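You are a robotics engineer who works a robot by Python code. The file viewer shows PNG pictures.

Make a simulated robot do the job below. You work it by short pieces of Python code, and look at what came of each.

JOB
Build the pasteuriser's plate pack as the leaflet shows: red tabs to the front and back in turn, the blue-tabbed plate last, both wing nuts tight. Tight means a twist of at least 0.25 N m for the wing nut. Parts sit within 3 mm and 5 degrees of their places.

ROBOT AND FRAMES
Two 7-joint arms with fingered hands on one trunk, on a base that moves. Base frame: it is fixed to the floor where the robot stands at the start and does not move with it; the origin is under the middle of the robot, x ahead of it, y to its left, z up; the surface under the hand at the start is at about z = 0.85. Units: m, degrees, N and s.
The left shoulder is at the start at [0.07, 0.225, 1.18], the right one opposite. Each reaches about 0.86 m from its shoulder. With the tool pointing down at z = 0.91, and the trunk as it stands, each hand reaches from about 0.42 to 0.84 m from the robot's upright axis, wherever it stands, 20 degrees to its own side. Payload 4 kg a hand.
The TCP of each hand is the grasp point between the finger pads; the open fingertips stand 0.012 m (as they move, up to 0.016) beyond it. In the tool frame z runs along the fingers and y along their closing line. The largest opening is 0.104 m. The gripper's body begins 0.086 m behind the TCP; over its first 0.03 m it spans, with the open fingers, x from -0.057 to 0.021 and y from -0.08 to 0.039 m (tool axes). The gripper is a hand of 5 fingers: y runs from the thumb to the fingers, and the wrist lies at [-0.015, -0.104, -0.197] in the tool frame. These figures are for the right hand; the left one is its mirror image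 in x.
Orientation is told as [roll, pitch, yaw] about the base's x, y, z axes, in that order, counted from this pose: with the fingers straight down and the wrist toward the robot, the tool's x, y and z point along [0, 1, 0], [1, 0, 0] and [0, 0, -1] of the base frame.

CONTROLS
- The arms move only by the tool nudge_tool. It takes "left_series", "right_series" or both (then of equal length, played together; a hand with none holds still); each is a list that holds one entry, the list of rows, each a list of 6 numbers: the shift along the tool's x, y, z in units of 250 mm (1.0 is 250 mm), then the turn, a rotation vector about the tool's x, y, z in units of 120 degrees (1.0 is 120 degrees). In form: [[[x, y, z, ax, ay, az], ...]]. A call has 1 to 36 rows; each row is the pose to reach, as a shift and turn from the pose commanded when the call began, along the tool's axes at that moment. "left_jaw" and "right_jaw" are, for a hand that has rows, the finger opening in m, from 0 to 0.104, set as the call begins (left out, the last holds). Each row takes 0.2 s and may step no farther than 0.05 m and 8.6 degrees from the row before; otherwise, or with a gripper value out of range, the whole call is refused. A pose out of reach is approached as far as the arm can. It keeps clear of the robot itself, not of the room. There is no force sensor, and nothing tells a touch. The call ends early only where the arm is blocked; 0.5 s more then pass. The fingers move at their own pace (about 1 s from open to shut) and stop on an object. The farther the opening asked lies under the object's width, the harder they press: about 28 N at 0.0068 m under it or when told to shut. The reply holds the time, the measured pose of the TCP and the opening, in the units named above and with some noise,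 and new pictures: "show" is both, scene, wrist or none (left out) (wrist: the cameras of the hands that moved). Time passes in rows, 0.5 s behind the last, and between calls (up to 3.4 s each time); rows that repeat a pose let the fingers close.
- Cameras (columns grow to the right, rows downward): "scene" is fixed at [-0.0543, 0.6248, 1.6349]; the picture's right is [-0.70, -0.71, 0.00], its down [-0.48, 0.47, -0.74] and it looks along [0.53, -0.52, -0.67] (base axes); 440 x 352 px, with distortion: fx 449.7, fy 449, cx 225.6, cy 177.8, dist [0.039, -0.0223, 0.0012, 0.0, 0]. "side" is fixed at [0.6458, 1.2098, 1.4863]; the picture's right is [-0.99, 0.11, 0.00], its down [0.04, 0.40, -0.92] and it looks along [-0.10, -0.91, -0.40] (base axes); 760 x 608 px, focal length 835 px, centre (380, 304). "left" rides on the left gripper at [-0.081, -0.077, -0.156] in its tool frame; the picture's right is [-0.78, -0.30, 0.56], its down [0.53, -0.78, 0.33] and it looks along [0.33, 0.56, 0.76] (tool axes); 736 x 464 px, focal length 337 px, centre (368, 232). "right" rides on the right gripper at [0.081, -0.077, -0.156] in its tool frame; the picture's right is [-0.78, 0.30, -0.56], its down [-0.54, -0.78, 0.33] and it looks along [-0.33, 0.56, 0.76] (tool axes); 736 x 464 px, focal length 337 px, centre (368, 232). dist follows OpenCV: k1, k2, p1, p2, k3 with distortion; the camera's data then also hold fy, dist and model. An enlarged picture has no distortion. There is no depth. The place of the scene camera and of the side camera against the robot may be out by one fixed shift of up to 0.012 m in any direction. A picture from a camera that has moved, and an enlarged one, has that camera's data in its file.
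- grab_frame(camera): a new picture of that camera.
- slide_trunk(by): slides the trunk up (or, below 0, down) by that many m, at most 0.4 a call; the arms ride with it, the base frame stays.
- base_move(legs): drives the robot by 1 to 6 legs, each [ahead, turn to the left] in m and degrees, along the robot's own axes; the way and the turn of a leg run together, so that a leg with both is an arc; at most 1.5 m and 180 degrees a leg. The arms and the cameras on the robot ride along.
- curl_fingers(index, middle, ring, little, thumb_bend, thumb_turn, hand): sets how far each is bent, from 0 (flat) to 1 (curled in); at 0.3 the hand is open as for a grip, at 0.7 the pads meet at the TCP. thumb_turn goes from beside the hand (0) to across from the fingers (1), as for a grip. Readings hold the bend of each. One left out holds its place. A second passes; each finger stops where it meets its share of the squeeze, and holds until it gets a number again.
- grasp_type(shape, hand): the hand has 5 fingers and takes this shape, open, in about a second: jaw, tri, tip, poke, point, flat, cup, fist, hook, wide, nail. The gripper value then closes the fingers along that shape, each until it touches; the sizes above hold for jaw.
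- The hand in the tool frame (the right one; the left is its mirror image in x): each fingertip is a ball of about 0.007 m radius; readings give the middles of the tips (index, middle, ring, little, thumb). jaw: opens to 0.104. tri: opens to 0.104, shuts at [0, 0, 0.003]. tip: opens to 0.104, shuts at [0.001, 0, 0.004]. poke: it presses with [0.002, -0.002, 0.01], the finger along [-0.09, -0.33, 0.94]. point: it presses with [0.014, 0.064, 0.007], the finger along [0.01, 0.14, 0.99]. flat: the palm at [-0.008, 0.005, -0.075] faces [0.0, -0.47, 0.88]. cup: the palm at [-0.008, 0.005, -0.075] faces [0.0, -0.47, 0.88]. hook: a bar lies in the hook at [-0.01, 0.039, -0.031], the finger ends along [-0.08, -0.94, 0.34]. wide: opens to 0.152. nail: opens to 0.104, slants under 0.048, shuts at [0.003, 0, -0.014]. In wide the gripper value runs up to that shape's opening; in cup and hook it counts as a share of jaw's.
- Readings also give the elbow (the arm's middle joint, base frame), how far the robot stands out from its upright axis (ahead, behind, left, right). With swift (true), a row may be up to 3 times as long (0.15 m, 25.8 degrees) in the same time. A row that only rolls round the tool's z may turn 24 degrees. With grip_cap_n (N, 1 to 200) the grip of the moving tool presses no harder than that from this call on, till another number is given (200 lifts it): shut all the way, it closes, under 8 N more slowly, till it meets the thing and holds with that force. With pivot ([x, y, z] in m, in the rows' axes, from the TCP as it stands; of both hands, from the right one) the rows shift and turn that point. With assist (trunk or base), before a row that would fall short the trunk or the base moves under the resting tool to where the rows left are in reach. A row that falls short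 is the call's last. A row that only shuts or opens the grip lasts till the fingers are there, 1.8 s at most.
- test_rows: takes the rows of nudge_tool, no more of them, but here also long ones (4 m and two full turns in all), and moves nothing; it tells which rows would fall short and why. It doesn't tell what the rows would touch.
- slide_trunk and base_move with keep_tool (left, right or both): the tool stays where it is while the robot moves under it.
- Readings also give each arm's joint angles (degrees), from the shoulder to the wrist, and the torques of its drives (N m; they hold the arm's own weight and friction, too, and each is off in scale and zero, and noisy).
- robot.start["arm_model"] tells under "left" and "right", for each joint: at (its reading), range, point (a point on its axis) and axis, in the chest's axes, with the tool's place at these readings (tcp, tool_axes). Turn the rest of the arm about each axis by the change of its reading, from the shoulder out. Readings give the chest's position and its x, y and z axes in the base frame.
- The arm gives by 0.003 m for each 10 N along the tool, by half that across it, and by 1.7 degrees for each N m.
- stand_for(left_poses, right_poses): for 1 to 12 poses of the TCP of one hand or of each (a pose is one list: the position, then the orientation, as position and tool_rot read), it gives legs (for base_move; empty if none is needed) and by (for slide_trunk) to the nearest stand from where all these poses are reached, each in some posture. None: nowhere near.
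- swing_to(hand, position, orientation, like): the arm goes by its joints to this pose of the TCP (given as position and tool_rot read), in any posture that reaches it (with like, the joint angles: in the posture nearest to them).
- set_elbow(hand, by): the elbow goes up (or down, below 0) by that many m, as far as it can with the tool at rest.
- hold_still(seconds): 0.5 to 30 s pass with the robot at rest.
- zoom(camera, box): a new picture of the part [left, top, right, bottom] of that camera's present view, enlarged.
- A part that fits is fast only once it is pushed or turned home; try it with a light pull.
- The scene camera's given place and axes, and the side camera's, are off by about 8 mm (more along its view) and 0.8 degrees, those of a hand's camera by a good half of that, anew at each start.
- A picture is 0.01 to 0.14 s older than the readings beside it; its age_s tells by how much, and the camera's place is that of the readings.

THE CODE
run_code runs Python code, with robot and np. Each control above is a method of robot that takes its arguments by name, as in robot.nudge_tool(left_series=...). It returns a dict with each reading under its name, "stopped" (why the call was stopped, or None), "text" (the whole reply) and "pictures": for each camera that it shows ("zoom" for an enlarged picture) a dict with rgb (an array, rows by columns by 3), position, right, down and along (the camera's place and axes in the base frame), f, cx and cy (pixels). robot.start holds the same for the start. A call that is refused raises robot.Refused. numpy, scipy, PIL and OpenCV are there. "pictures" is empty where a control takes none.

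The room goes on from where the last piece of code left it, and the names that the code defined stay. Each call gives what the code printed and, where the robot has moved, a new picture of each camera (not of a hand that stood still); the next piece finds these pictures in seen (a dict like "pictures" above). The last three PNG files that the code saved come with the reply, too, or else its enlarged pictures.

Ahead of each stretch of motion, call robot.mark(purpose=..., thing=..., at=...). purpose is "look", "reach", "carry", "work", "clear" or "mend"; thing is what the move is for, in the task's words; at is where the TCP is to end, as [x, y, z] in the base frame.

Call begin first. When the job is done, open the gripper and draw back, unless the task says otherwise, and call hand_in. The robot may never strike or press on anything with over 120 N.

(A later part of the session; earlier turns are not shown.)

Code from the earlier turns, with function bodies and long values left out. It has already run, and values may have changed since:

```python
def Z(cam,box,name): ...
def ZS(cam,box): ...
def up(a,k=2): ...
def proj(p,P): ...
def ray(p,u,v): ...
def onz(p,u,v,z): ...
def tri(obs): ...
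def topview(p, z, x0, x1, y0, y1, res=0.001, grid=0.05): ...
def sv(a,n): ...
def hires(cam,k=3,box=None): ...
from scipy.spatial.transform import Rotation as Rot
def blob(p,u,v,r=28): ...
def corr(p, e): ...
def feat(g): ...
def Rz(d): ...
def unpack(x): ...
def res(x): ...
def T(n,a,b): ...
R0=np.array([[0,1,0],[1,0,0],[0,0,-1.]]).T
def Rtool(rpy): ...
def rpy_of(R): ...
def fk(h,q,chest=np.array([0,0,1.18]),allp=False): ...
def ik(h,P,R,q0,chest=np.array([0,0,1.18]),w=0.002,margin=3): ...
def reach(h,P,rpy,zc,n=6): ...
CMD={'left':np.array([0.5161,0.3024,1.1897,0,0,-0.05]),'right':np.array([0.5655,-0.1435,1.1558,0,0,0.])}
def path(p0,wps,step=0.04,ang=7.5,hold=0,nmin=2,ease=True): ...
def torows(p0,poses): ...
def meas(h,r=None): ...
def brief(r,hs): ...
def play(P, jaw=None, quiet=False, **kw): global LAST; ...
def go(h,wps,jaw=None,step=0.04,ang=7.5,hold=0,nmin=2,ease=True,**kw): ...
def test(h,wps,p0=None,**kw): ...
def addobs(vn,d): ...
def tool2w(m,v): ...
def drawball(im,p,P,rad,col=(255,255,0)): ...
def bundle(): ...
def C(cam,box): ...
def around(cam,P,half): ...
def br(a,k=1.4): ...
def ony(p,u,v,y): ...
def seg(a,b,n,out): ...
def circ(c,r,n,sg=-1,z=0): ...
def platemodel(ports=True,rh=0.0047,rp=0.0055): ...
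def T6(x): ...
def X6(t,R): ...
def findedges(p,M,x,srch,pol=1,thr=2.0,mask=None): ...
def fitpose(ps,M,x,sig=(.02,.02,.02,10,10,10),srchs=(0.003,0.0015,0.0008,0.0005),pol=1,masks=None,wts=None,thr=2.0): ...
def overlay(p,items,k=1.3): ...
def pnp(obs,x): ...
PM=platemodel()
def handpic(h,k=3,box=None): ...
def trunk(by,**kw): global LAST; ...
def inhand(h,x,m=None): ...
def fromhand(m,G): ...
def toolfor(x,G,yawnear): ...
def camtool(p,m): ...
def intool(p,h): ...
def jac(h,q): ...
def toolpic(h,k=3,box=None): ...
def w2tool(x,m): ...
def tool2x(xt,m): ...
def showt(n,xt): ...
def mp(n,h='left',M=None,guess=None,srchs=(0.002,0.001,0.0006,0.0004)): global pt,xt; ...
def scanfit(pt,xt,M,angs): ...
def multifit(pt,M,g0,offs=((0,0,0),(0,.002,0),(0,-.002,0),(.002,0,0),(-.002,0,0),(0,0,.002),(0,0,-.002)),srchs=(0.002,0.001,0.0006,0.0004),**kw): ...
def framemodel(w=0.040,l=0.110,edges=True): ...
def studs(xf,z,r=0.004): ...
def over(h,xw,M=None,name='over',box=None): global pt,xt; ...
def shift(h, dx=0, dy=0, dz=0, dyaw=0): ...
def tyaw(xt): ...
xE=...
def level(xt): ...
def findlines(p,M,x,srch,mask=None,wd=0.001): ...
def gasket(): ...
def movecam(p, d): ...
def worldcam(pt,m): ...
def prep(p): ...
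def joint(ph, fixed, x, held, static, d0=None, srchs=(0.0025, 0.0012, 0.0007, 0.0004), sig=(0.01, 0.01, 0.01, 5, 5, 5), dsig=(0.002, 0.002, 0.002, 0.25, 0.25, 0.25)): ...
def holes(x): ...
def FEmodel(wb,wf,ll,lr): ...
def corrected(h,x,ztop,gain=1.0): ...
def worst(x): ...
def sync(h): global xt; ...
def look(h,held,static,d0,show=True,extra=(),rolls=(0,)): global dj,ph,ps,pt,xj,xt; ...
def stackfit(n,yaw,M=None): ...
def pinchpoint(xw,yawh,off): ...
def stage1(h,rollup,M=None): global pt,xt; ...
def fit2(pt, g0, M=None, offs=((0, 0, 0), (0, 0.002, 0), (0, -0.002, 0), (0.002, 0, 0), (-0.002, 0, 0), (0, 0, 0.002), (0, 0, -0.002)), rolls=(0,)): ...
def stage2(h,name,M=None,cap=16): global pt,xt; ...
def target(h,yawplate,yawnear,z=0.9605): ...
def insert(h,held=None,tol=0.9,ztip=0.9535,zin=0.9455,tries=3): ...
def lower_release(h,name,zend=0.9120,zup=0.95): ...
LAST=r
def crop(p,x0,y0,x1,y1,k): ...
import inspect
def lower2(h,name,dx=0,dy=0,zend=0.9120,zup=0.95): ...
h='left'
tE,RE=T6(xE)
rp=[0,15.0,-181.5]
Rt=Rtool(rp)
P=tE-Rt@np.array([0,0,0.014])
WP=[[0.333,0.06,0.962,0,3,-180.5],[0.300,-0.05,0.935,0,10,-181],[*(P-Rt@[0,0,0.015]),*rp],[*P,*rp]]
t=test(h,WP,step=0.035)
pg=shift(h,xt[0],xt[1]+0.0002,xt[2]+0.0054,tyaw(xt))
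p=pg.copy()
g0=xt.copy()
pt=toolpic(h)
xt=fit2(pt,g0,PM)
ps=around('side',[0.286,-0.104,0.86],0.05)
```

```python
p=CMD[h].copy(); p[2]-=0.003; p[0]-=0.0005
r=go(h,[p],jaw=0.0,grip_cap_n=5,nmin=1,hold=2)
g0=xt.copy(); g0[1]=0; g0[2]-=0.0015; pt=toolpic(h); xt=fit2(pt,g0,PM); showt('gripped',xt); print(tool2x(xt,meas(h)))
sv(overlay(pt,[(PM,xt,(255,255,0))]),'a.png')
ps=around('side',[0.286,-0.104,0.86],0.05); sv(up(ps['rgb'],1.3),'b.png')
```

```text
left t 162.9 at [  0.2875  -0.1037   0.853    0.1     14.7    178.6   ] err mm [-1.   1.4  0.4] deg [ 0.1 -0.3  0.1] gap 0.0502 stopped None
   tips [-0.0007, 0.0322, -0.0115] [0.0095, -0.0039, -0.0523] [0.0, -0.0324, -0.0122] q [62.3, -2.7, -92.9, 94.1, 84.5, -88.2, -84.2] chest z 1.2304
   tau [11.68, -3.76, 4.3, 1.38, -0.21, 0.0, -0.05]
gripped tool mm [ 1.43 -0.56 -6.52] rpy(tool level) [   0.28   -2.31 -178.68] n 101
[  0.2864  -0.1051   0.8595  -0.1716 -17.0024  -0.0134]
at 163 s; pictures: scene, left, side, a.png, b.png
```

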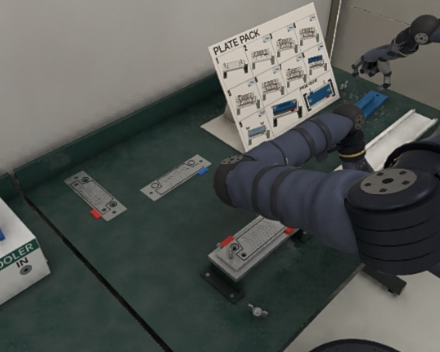

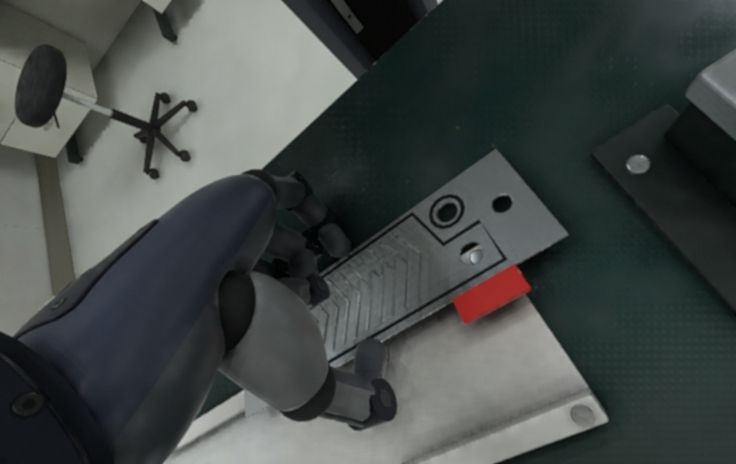

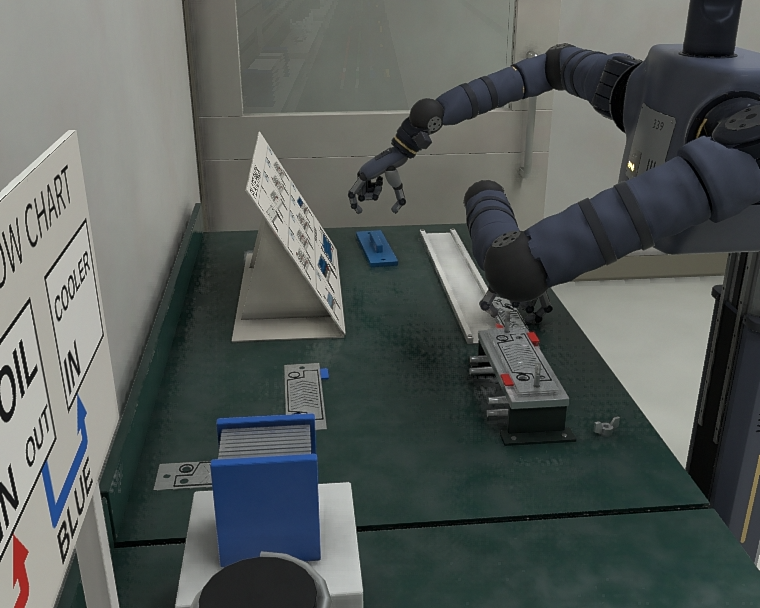

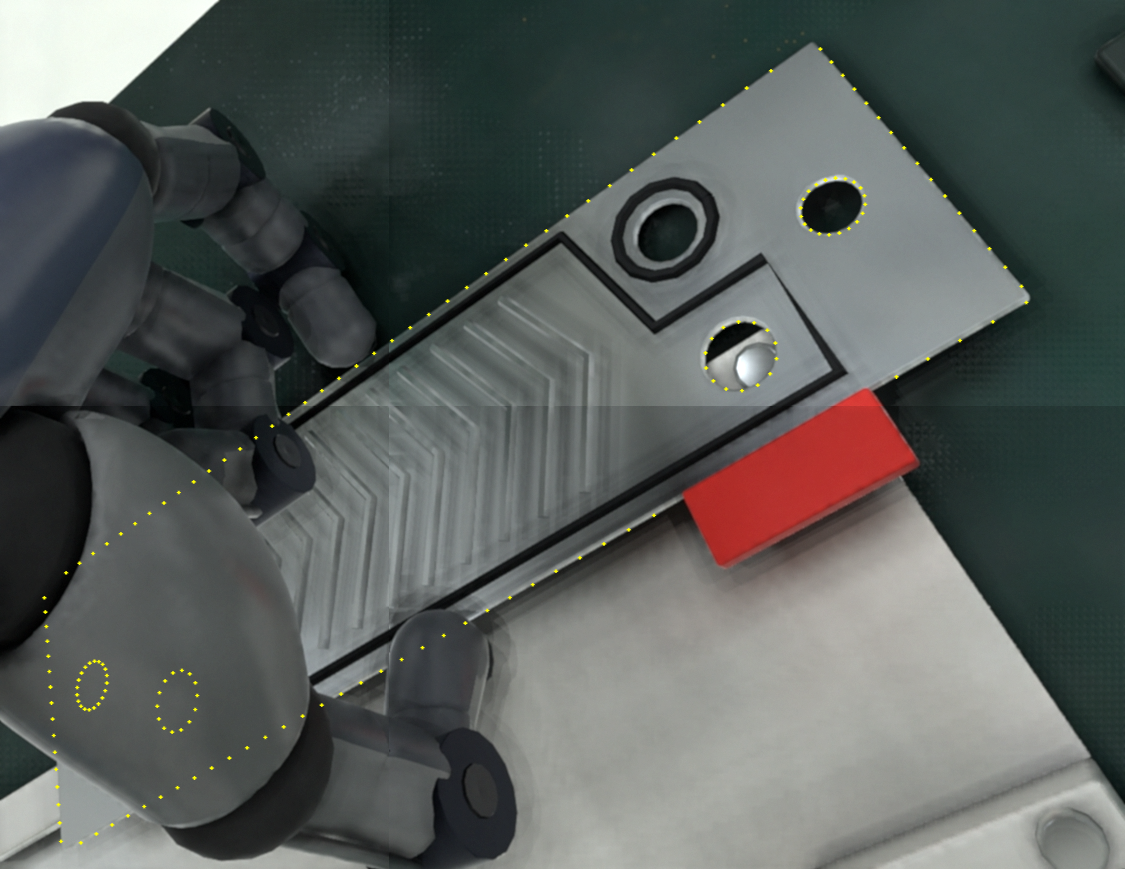

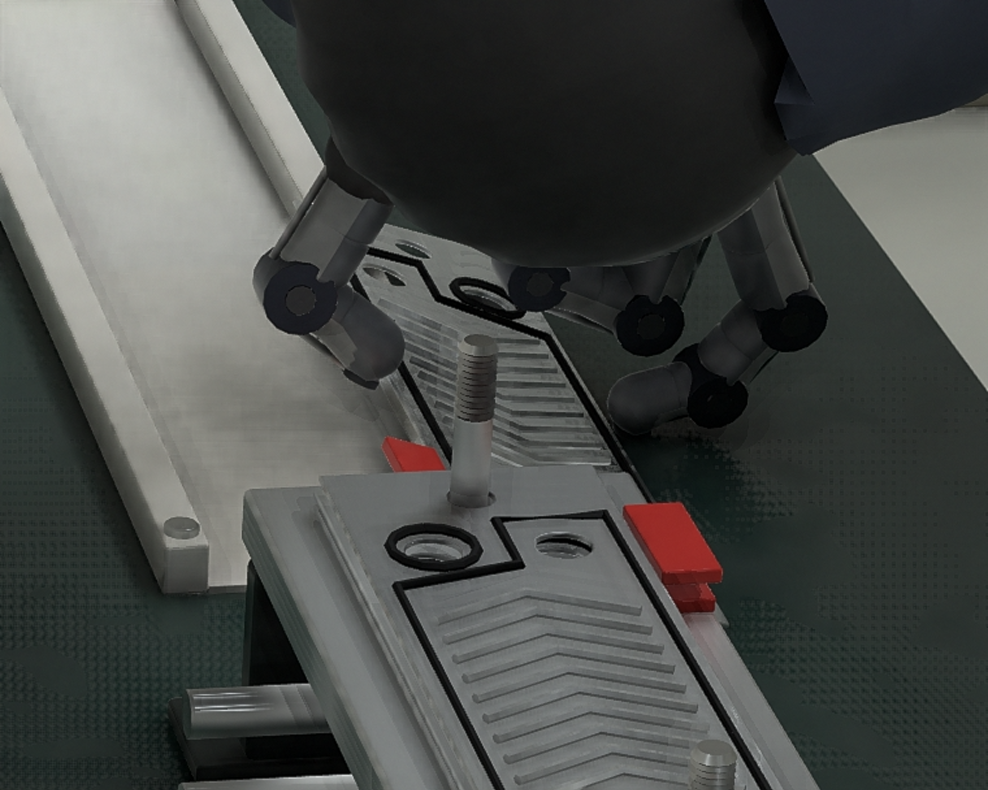

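```python
pw=worldcam(pt,meas(h)); print(pt['rgb'].shape)
print(onz(pw,[757,366],0.8622), onz(pw,[1072,843],0.8622))
print(onz(pw,[708,360],0.8603), onz(pw,[770,328],0.8603))
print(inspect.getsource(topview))
```

```text
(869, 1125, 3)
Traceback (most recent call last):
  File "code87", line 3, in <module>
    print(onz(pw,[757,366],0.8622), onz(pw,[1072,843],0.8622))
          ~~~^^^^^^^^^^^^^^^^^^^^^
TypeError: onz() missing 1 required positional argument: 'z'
at 163 s; pictures: none, as the robot has not moved
```

```python
print(onz(pw,757,366,0.8622), onz(pw,1072,843,0.8622))
print(onz(pw,708,360,0.8603), onz(pw,770,328,0.8603))
```

```text
[ 0.3013 -0.0418  0.8622] [ 0.372  -0.0416  0.8622]
[ 0.2964 -0.0477  0.8603] [ 0.2972 -0.0373  0.8603]
at 163 s; pictures: none, as the robot has not moved
```

```python
def moveheld(h,x,x2):
    t,R=T6(x); t2,R2=T6(x2); dR=R2@R.T; c=CMD[h]; m=meas(h)
    P=c[:3]+(t2-t)+(dR-np.eye(3))@(m[:3]-t); o=rpy_of(dR@Rtool(c[3:])); o[2]+=360*round((c[5]-o[2])/360)
    return np.r_[P,o]
x=tool2x(xt,meas(h)); x2=np.array([0.3013,x[1],0.8630,0.4,0,0]); xm=0.5*(x+x2); xm[2]+=0.0007
robot.mark(purpose='carry',thing='fourth red-tabbed plate',at=[0.301,-0.104,0.856])
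W=[moveheld(h,x,xm),moveheld(h,x,x2)]; print(W)
r=go(h,W,step=0.005,ang=4,grip_cap_n=3)
pt=toolpic(h); xt=fit2(pt,xt,PM); showt('levelled',xt); print(tool2x(xt,meas(h)))
sv(overlay(pt,[(PM,xt,(255,255,0))]),'a.png')
ps=around('side',[0.30,-0.104,0.86],0.05); sv(up(ps['rgb'],1.3),'b.png')
```

```text
[array([   0.295 ,   -0.105 ,    0.855 ,   -0.058 ,    6.4944, -181.4761]), array([   0.3015,   -0.105 ,    0.8561,   -0.1265,   -2.0113, -181.4509])]
left t 164.6 at [  0.2995  -0.1045   0.8561   0.      -2.1    178.7   ] err mm [-2.   0.5 -0. ] deg [ 0.1 -0.1  0.2] gap 0.0502 stopped None
   tips [0.0007, 0.0336, -0.0116] [0.0095, -0.0035, -0.0534] [0.0, -0.0324, -0.0122] q [59.8, -3.9, -87.2, 78.8, 98.1, -94.7, -97.8] chest z 1.2303
   tau [12.81, -5.1, 4.89, 2.11, 0.18, 0.02, -0.1]
levelled tool mm [ 1.4   1.09 -7.64] rpy(tool level) [   0.01   -6.34 -178.25] n 108
[ 0.2987 -0.1059  0.8638  0.0761 -4.2434  0.4453]
at 165 s; pictures: scene, left, side, a.png, b.png
```

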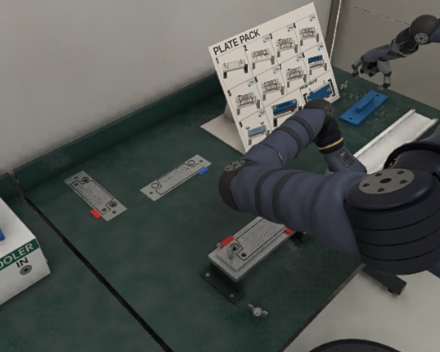

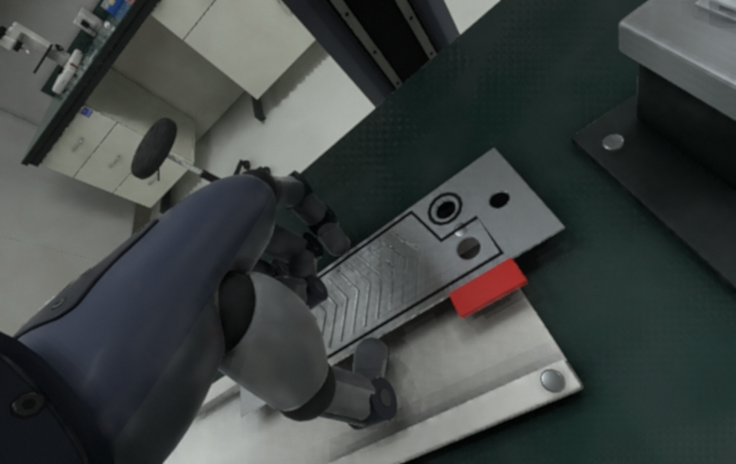

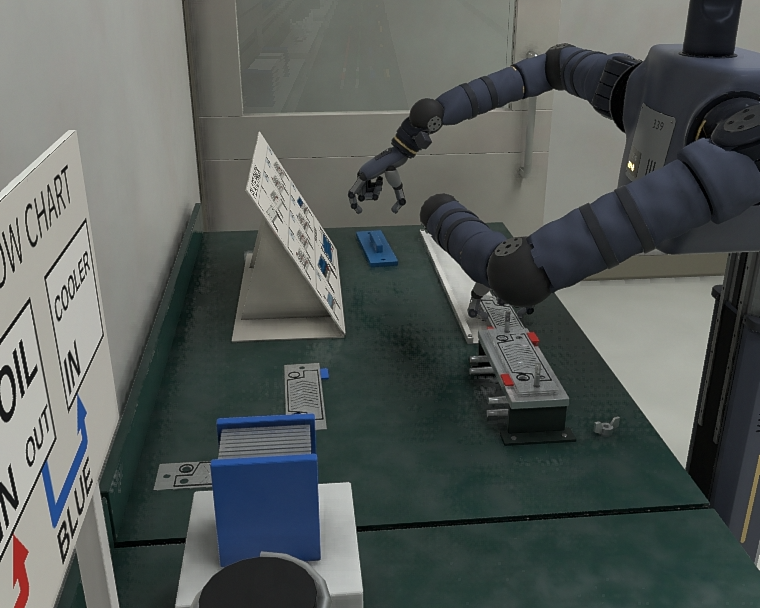

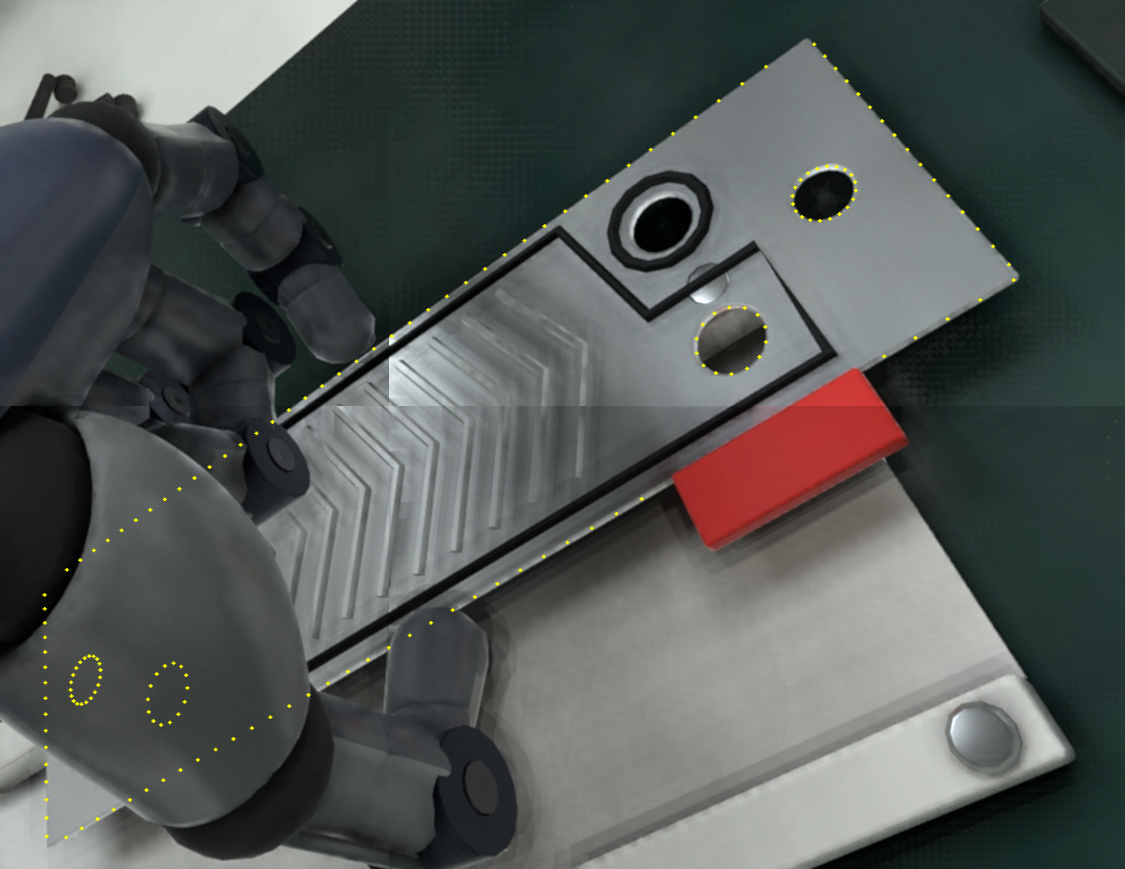

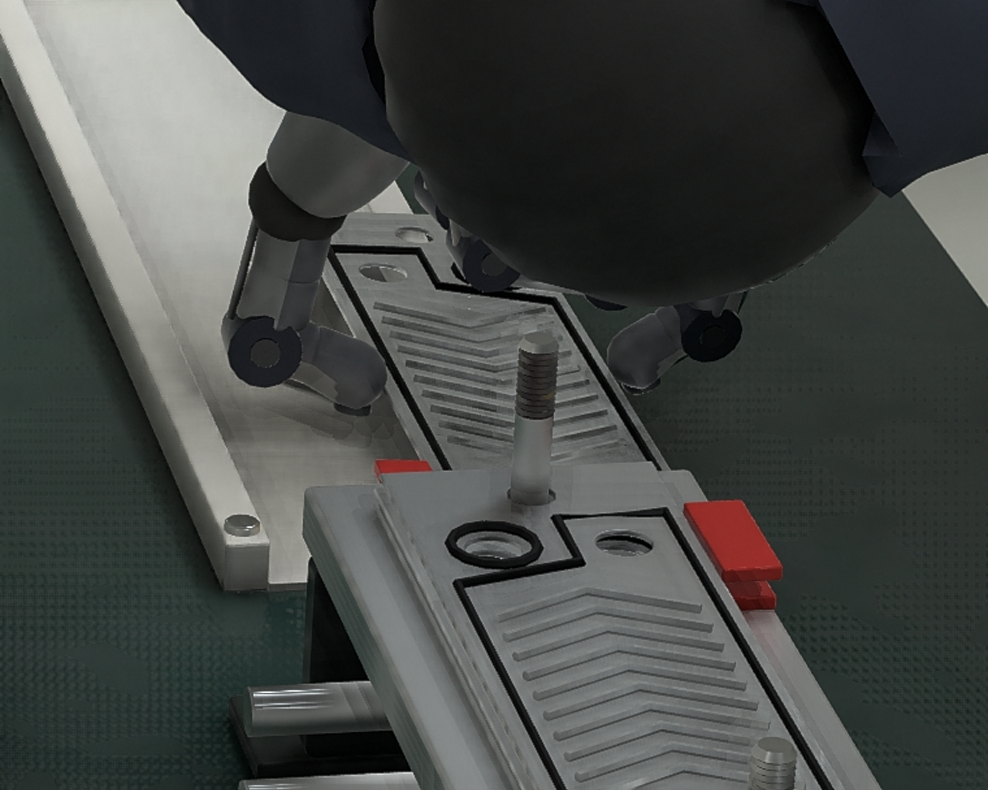

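```python
p=CMD[h].copy(); p[0]+=0.002; p[4]=-4.5
go(h,[p],step=0.004,nmin=1)
robot.mark(purpose='reach',thing='fourth red-tabbed plate, deeper grip',at=[0.301,-0.106,0.854])
p1=p.copy(); p1[2]+=0.0008; p2=p.copy(); p2[4]=0; p2[3]=0; p2[2]=0.8570; p2[1]-=0.001; p2[5]=-180; p2[0]-=0.0006
go(h,[p1,p2],jaw=0.0595,step=0.004,ang=2.5,grip_cap_n=200)
g0=X6([0,0,-0.006],R0.T@Rz(180)); pt=toolpic(h); xt=fit2(pt,g0,PM); showt('on rail',xt); print(tool2x(xt,meas(h)))
sv(overlay(pt,[(PM,xt,(255,255,0))]),'a.png')
```

```text
left t 165.1 at [  0.3042  -0.1051   0.8553   0.      -4.4    178.7   ] err mm [ 0.7 -0.1 -0.8] deg [0.1 0.1 0.2] gap 0.0505 stopped None
   tips [0.0007, 0.0336, -0.0116] [0.0095, -0.0035, -0.0534] [0.0, -0.0324, -0.0122] q [60.4, -4.4, -87.6, 76.2, 101.0, -95.1, -99.8] chest z 1.2302
   tau [12.88, -4.59, 4.77, 1.81, 0.04, -0.08, -0.08]
left t 166.6 at [  0.3037  -0.1052   0.8552  -0.1     -0.1    179.9   ] err mm [ 0.8  0.8 -1.8] deg [-0.1 -0.1 -0.1] gap 0.0592 stopped None
   tips [0.0, 0.0369, -0.0063] [0.0094, -0.0025, -0.0496] [0.0002, -0.0365, -0.0067] q [61.0, -3.4, -88.4, 80.4, 97.8, -92.6, -95.9] chest z 1.2303
   tau [13.24, -4.87, 5.6, 2.34, 0.52, -0.22, -0.02]
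on rail tool mm [ 1.24  0.26 -7.98] rpy(tool level) [   0.12    0.25 -179.26] n 108
[ 0.3035 -0.1065  0.8632  0.2238  0.3509  0.6441]
at 167 s; pictures: scene, left, side, a.png
```

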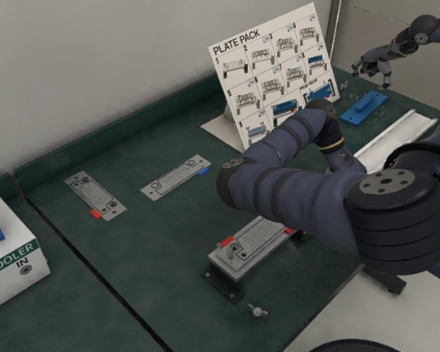

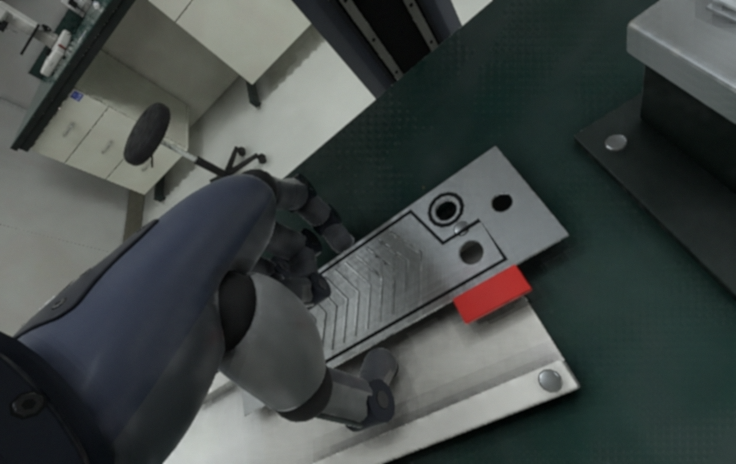

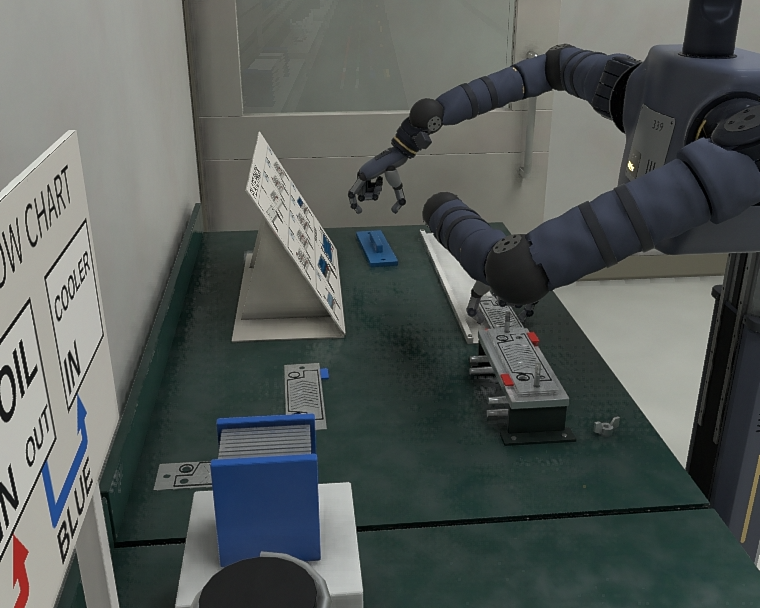

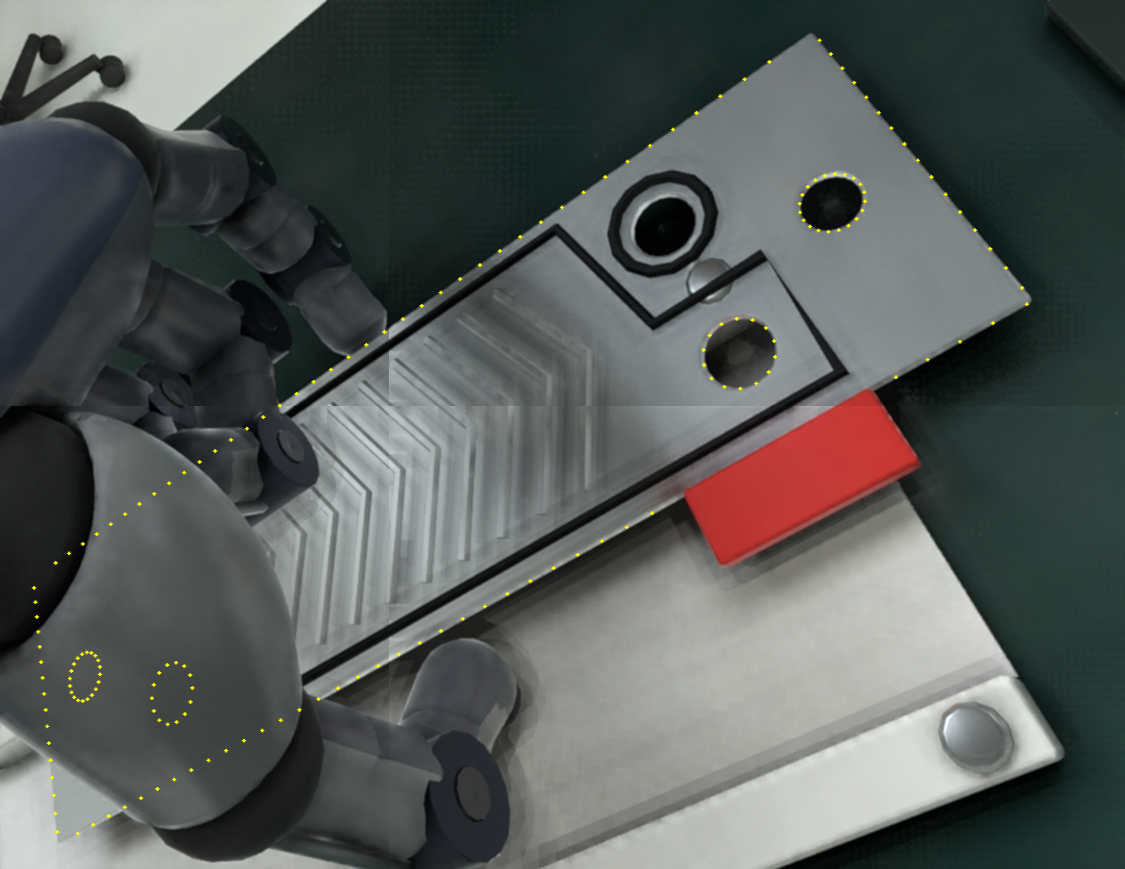

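```python
p=shift(h,0.0008,0.0003,0.0013)
go(h,[p],jaw=0.0,grip_cap_n=16,nmin=1,hold=2)
g0=xt.copy(); g0[2]-=0.001; pt=toolpic(h); xt=fit2(pt,g0,PM); showt('gripped',xt)
sv(overlay(pt,[(PM,xt,(255,255,0))]),'a.png')
```

```text
left t 167.7 at [  0.3039  -0.1062   0.8548   0.      -0.2    179.9   ] err mm [ 1.3  0.6 -0.9] deg [ 0.  -0.2 -0.1] gap 0.0372 stopped None
   tips [-0.0017, 0.0238, -0.0141] [0.009, -0.0015, -0.0506] [-0.0024, -0.0302, -0.0127] q [60.9, -3.5, -88.3, 80.2, 97.7, -92.5, -96.1] chest z 1.2303
   tau [12.66, -4.49, 5.18, 2.76, 0.36, -0.17, 0.03]
gripped tool mm [ -0.21  -0.12 -13.33] rpy(tool level) [   1.51    3.92 -178.32] n 65
at 168 s; pictures: scene, left, side, a.png
```

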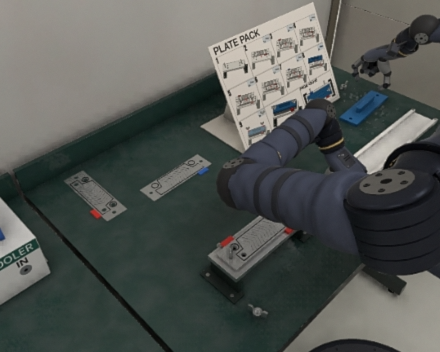

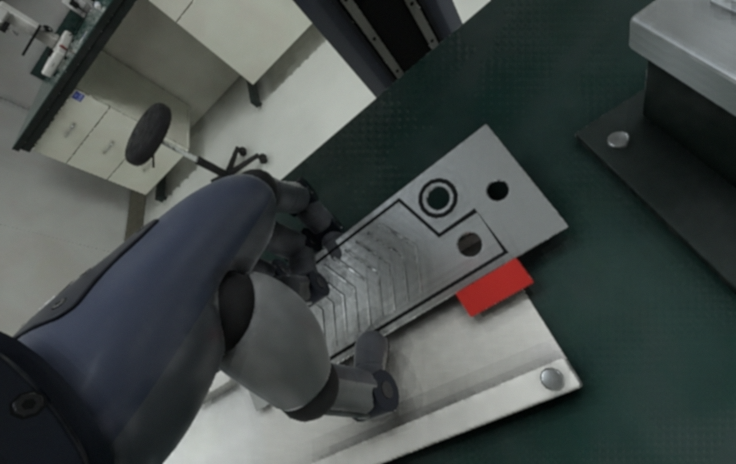

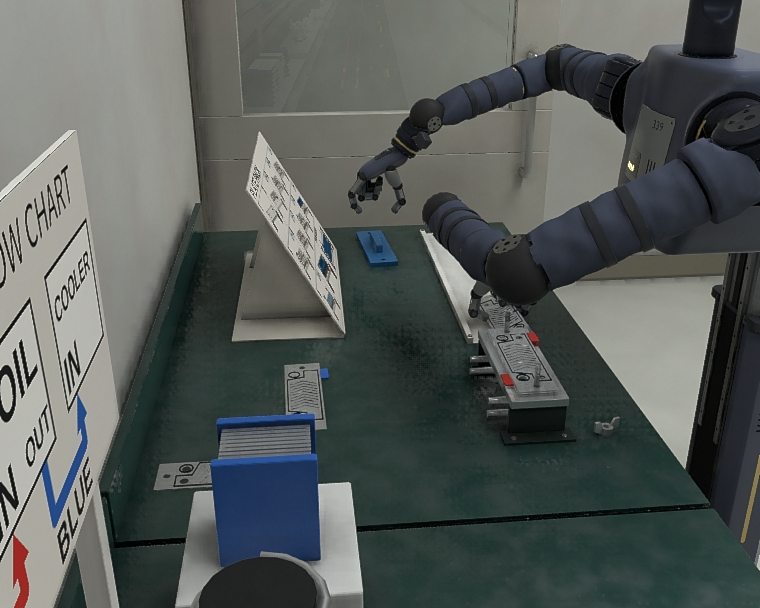

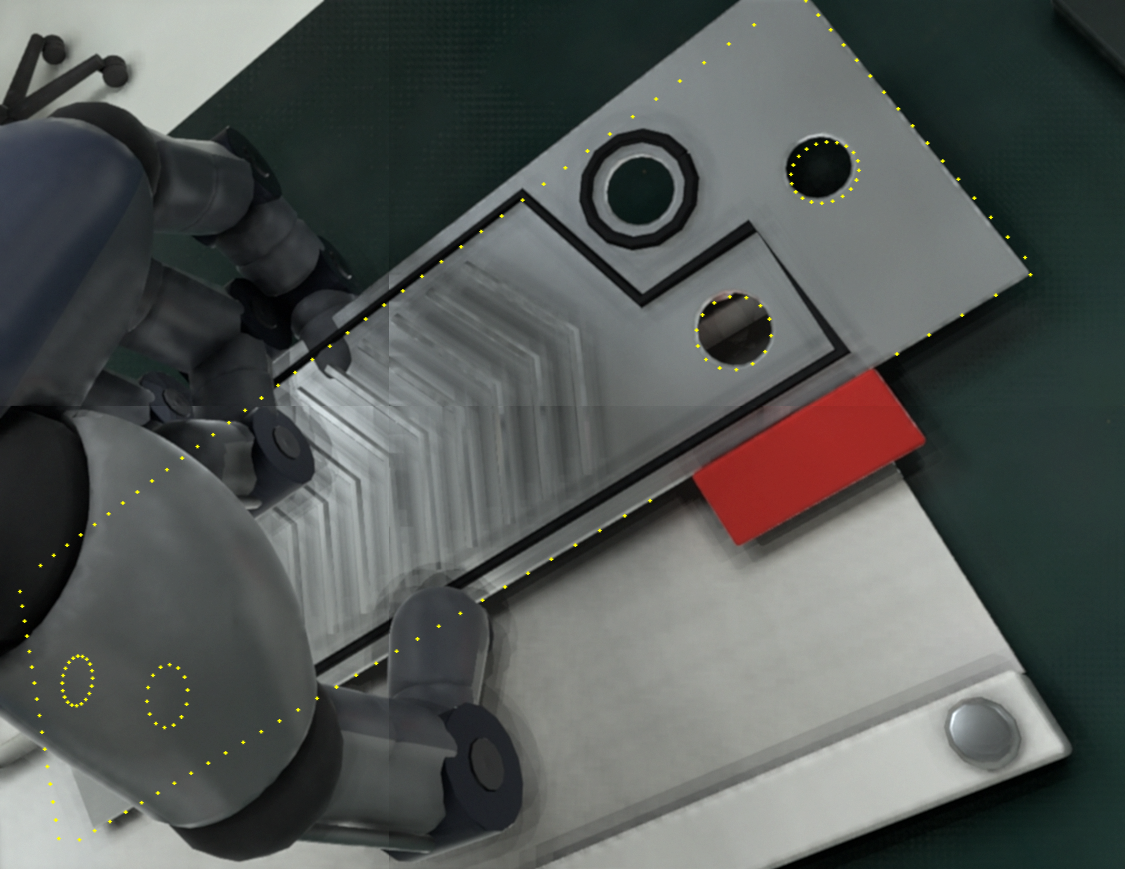

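```python
best=None
for pit in (6,10,14):
  for z in (-0.012,-0.015,-0.018):
    g=X6([0.001,0.0,z],R0.T@Rot.from_euler('xyz',[0,pit,180],degrees=True).as_matrix()); y=fit2(pt,g,PM,offs=((0,0,0),(0,.003,0),(0,-.003,0)))
    if best is None or fitpose.n>best[0]: best=(fitpose.n,y)
fitpose.n,xt=best; showt('gripped',xt); print(tool2x(xt,meas(h))); t,R=T6(xt); print(t+0.0278*R[:,0],t-0.0278*R[:,0]); print(LAST['left_bend'],LAST['left_fingertips'])
sv(overlay(pt,[(PM,xt,(255,255,0))]),'a.png')
ps=around('side',[0.30,-0.104,0.865],0.03); sv(up(br(ps['rgb']),1.3),'b.png')
```

```text
gripped tool mm [ -0.07   0.88 -13.78] rpy(tool level) [   1.92   17.11 -177.99] n 99
[ 0.3031 -0.1061  0.8686  1.9239 17.3137  1.9171]
[-0.001  -0.0257 -0.0056] [ 0.0009  0.0274 -0.022 ]
[0.7, 0.95, 0.98, 0.99, 0.42, 1.0] [[-0.0017, 0.0238, -0.0141], [0.009, -0.0015, -0.0506], [0.0243, -0.0072, -0.0601], [0.036, -0.0079, -0.0652], [-0.0024, -0.0302, -0.0127]]
at 168 s; pictures: a.png, b.png
```

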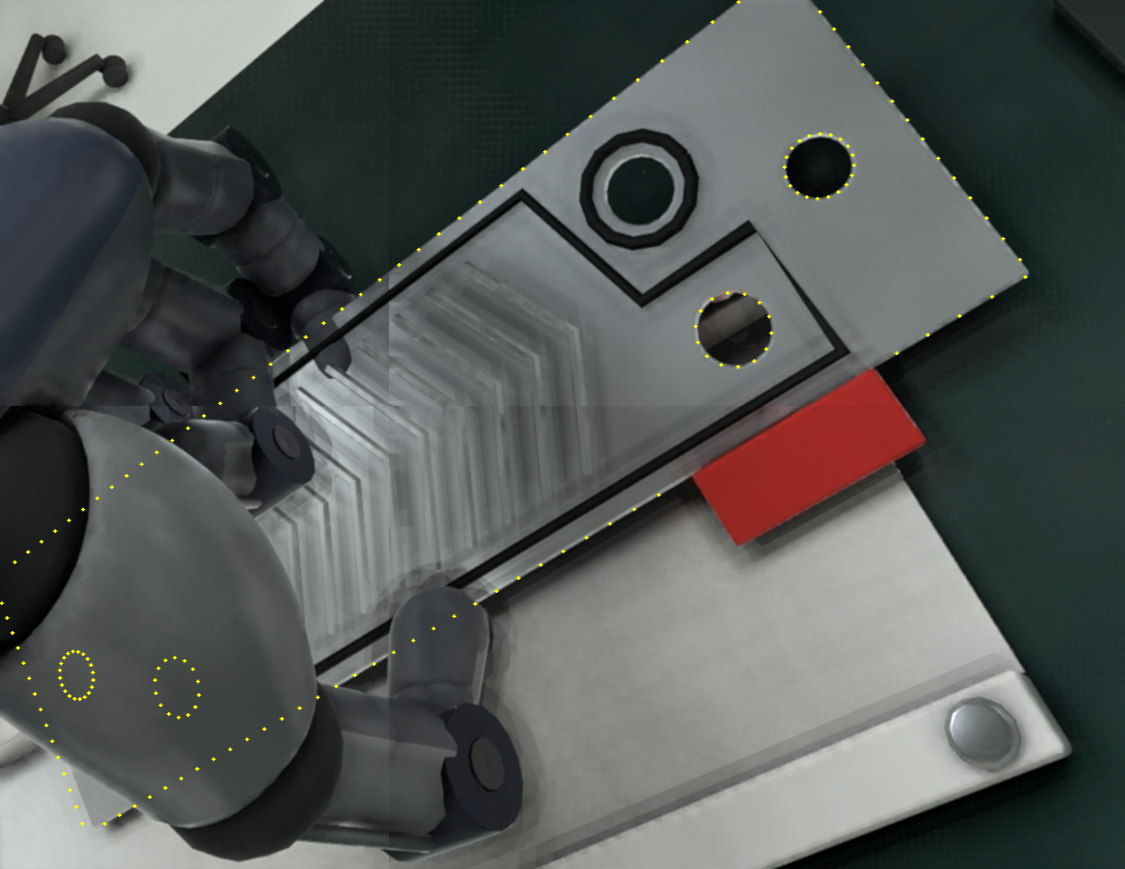

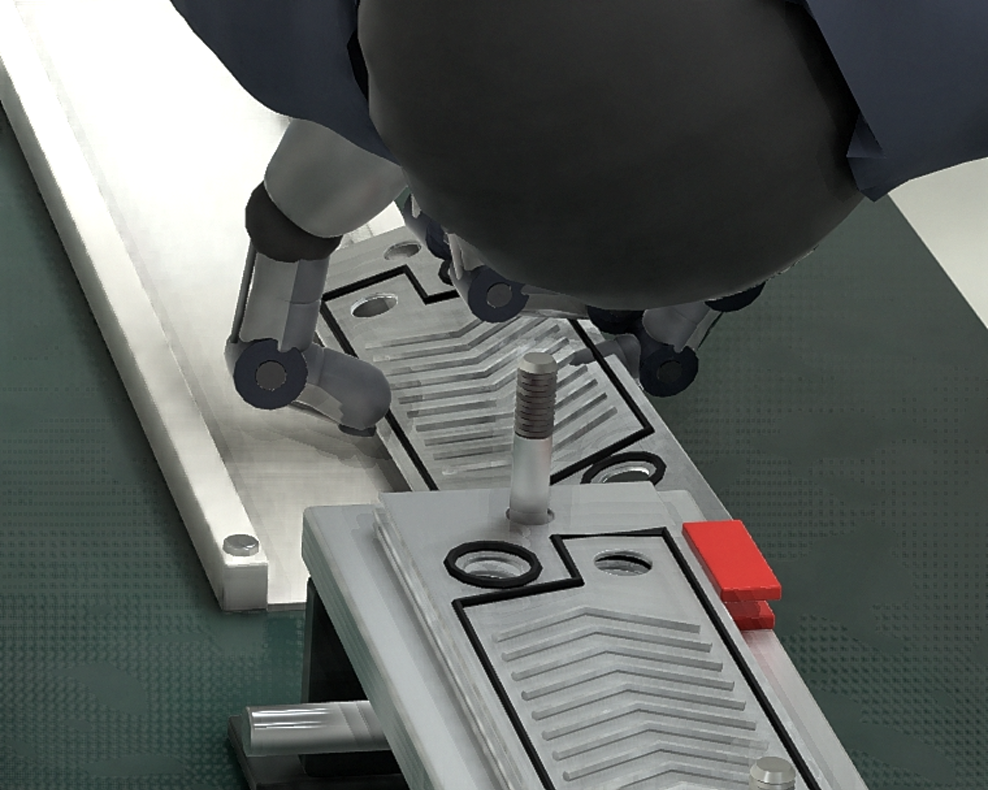

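```python
robot.mark(purpose='mend',thing='fourth red-tabbed plate',at=[0.303,-0.106,0.857])
p=CMD[h].copy(); p[0]-=0.0008; p1=p.copy(); p1[2]-=0.0015; p2=p.copy(); p2[2]=0.8570
r=play({h:np.array([p1,p1,p,p2,p2,p2])},{h:0.0595},grip_cap_n=6)
g0=X6([0,0,-0.008],R0.T@Rz(180)); pt=toolpic(h); xt=fit2(pt,g0,PM); showt('on rail',xt); print(tool2x(xt,meas(h)))
sv(overlay(pt,[(PM,xt,(255,255,0))]),'a.png')
```

```text
left t 169.4 at [  0.3015  -0.1057   0.8553  -0.1      0.     179.9   ] err mm [-0.3  1.1 -1.7] deg [-0.1  0.  -0.1] gap 0.0596 stopped None
   tips [-0.0003, 0.0378, -0.0052] [0.0092, -0.0036, -0.0469] [0.0001, -0.0387, -0.0054] q [60.9, -3.6, -88.4, 80.6, 97.6, -92.5, -95.6] chest z 1.2303
   tau [13.14, -4.83, 4.69, 2.14, 0.37, -0.22, 0.02]
on rail tool mm [-0.44  1.23 -7.98] rpy(tool level) [  -0.34    0.5  -178.51] n 103
[ 0.3003 -0.1053  0.8633 -0.2446  0.4961  1.387 ]
at 169 s; pictures: scene, left, side, a.png
```

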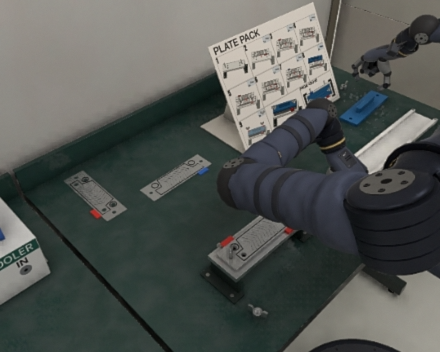

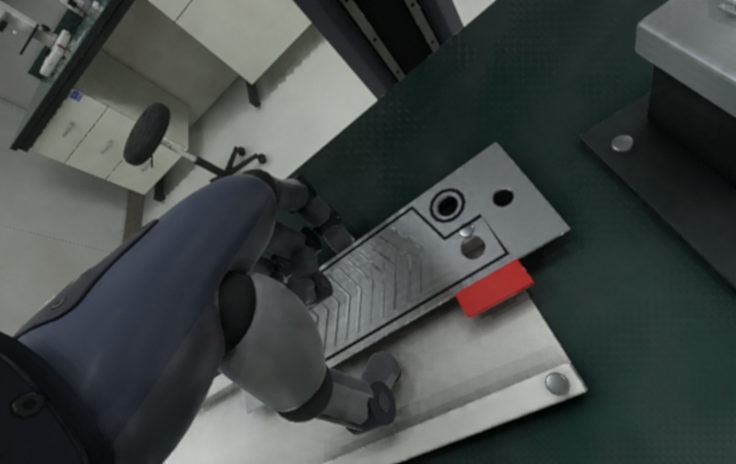

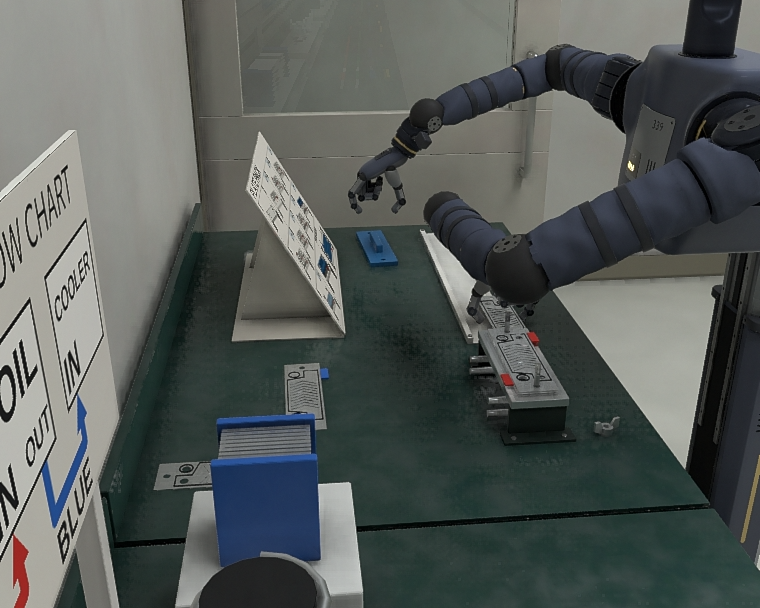

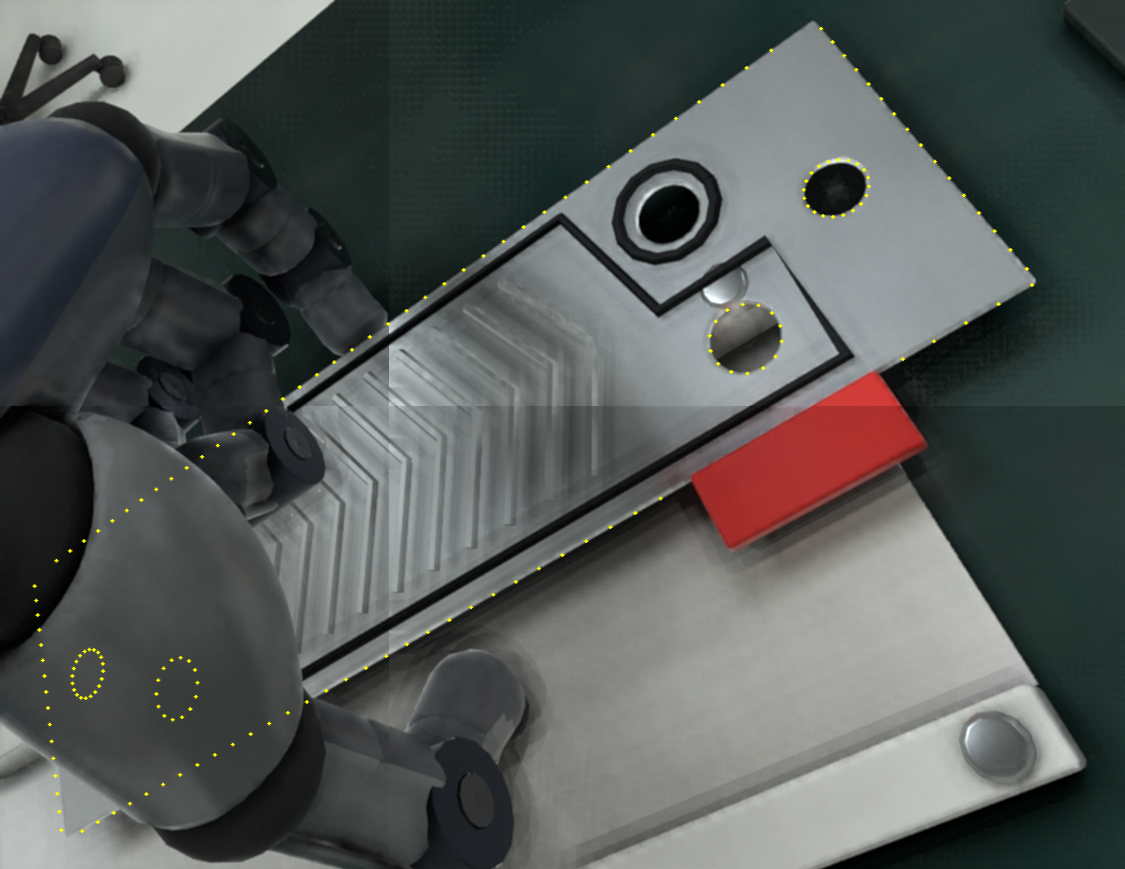

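```python
robot.mark(purpose='reach',thing='fourth red-tabbed plate',at=[0.300,-0.105,0.857])
p=shift(h,0,0.0015,-0.0008,0.8)
go(h,[p],jaw=0.0,grip_cap_n=6,nmin=1,hold=3)
g0=xt.copy(); g0[1]=0; pt=toolpic(h); xt=fit2(pt,g0,PM); showt('gripped',xt); t,R=T6(xt); print(t+0.0278*R[:,0],t-0.0278*R[:,0])
sv(overlay(pt,[(PM,xt,(255,255,0))]),'a.png')
ps=around('side',[0.30,-0.104,0.865],0.03); sv(up(br(ps['rgb']),1.3),'b.png')
```

```text
left t 170.7 at [   0.2996   -0.1065    0.8556   -0.1      -0.1    -179.2   ] err mm [-0.7  0.3 -2.2] deg [-0.1 -0.1  0. ] gap 0.045 stopped None
   tips [-0.0011, 0.0272, -0.0135] [0.0095, -0.0035, -0.0517] [-0.0005, -0.0307, -0.0132] q [60.7, -3.3, -88.2, 81.2, 97.5, -92.1, -94.5] chest z 1.2303
   tau [13.31, -4.74, 5.43, 2.87, 0.49, -0.13, 0.04]
gripped tool mm [ -1.55  -0.29 -11.19] rpy(tool level) [  2.79   3.75 178.21] n 51
[-0.0007 -0.028  -0.0094] [-0.0024  0.0274 -0.013 ]
at 171 s; pictures: scene, left, side, a.png, b.png
```

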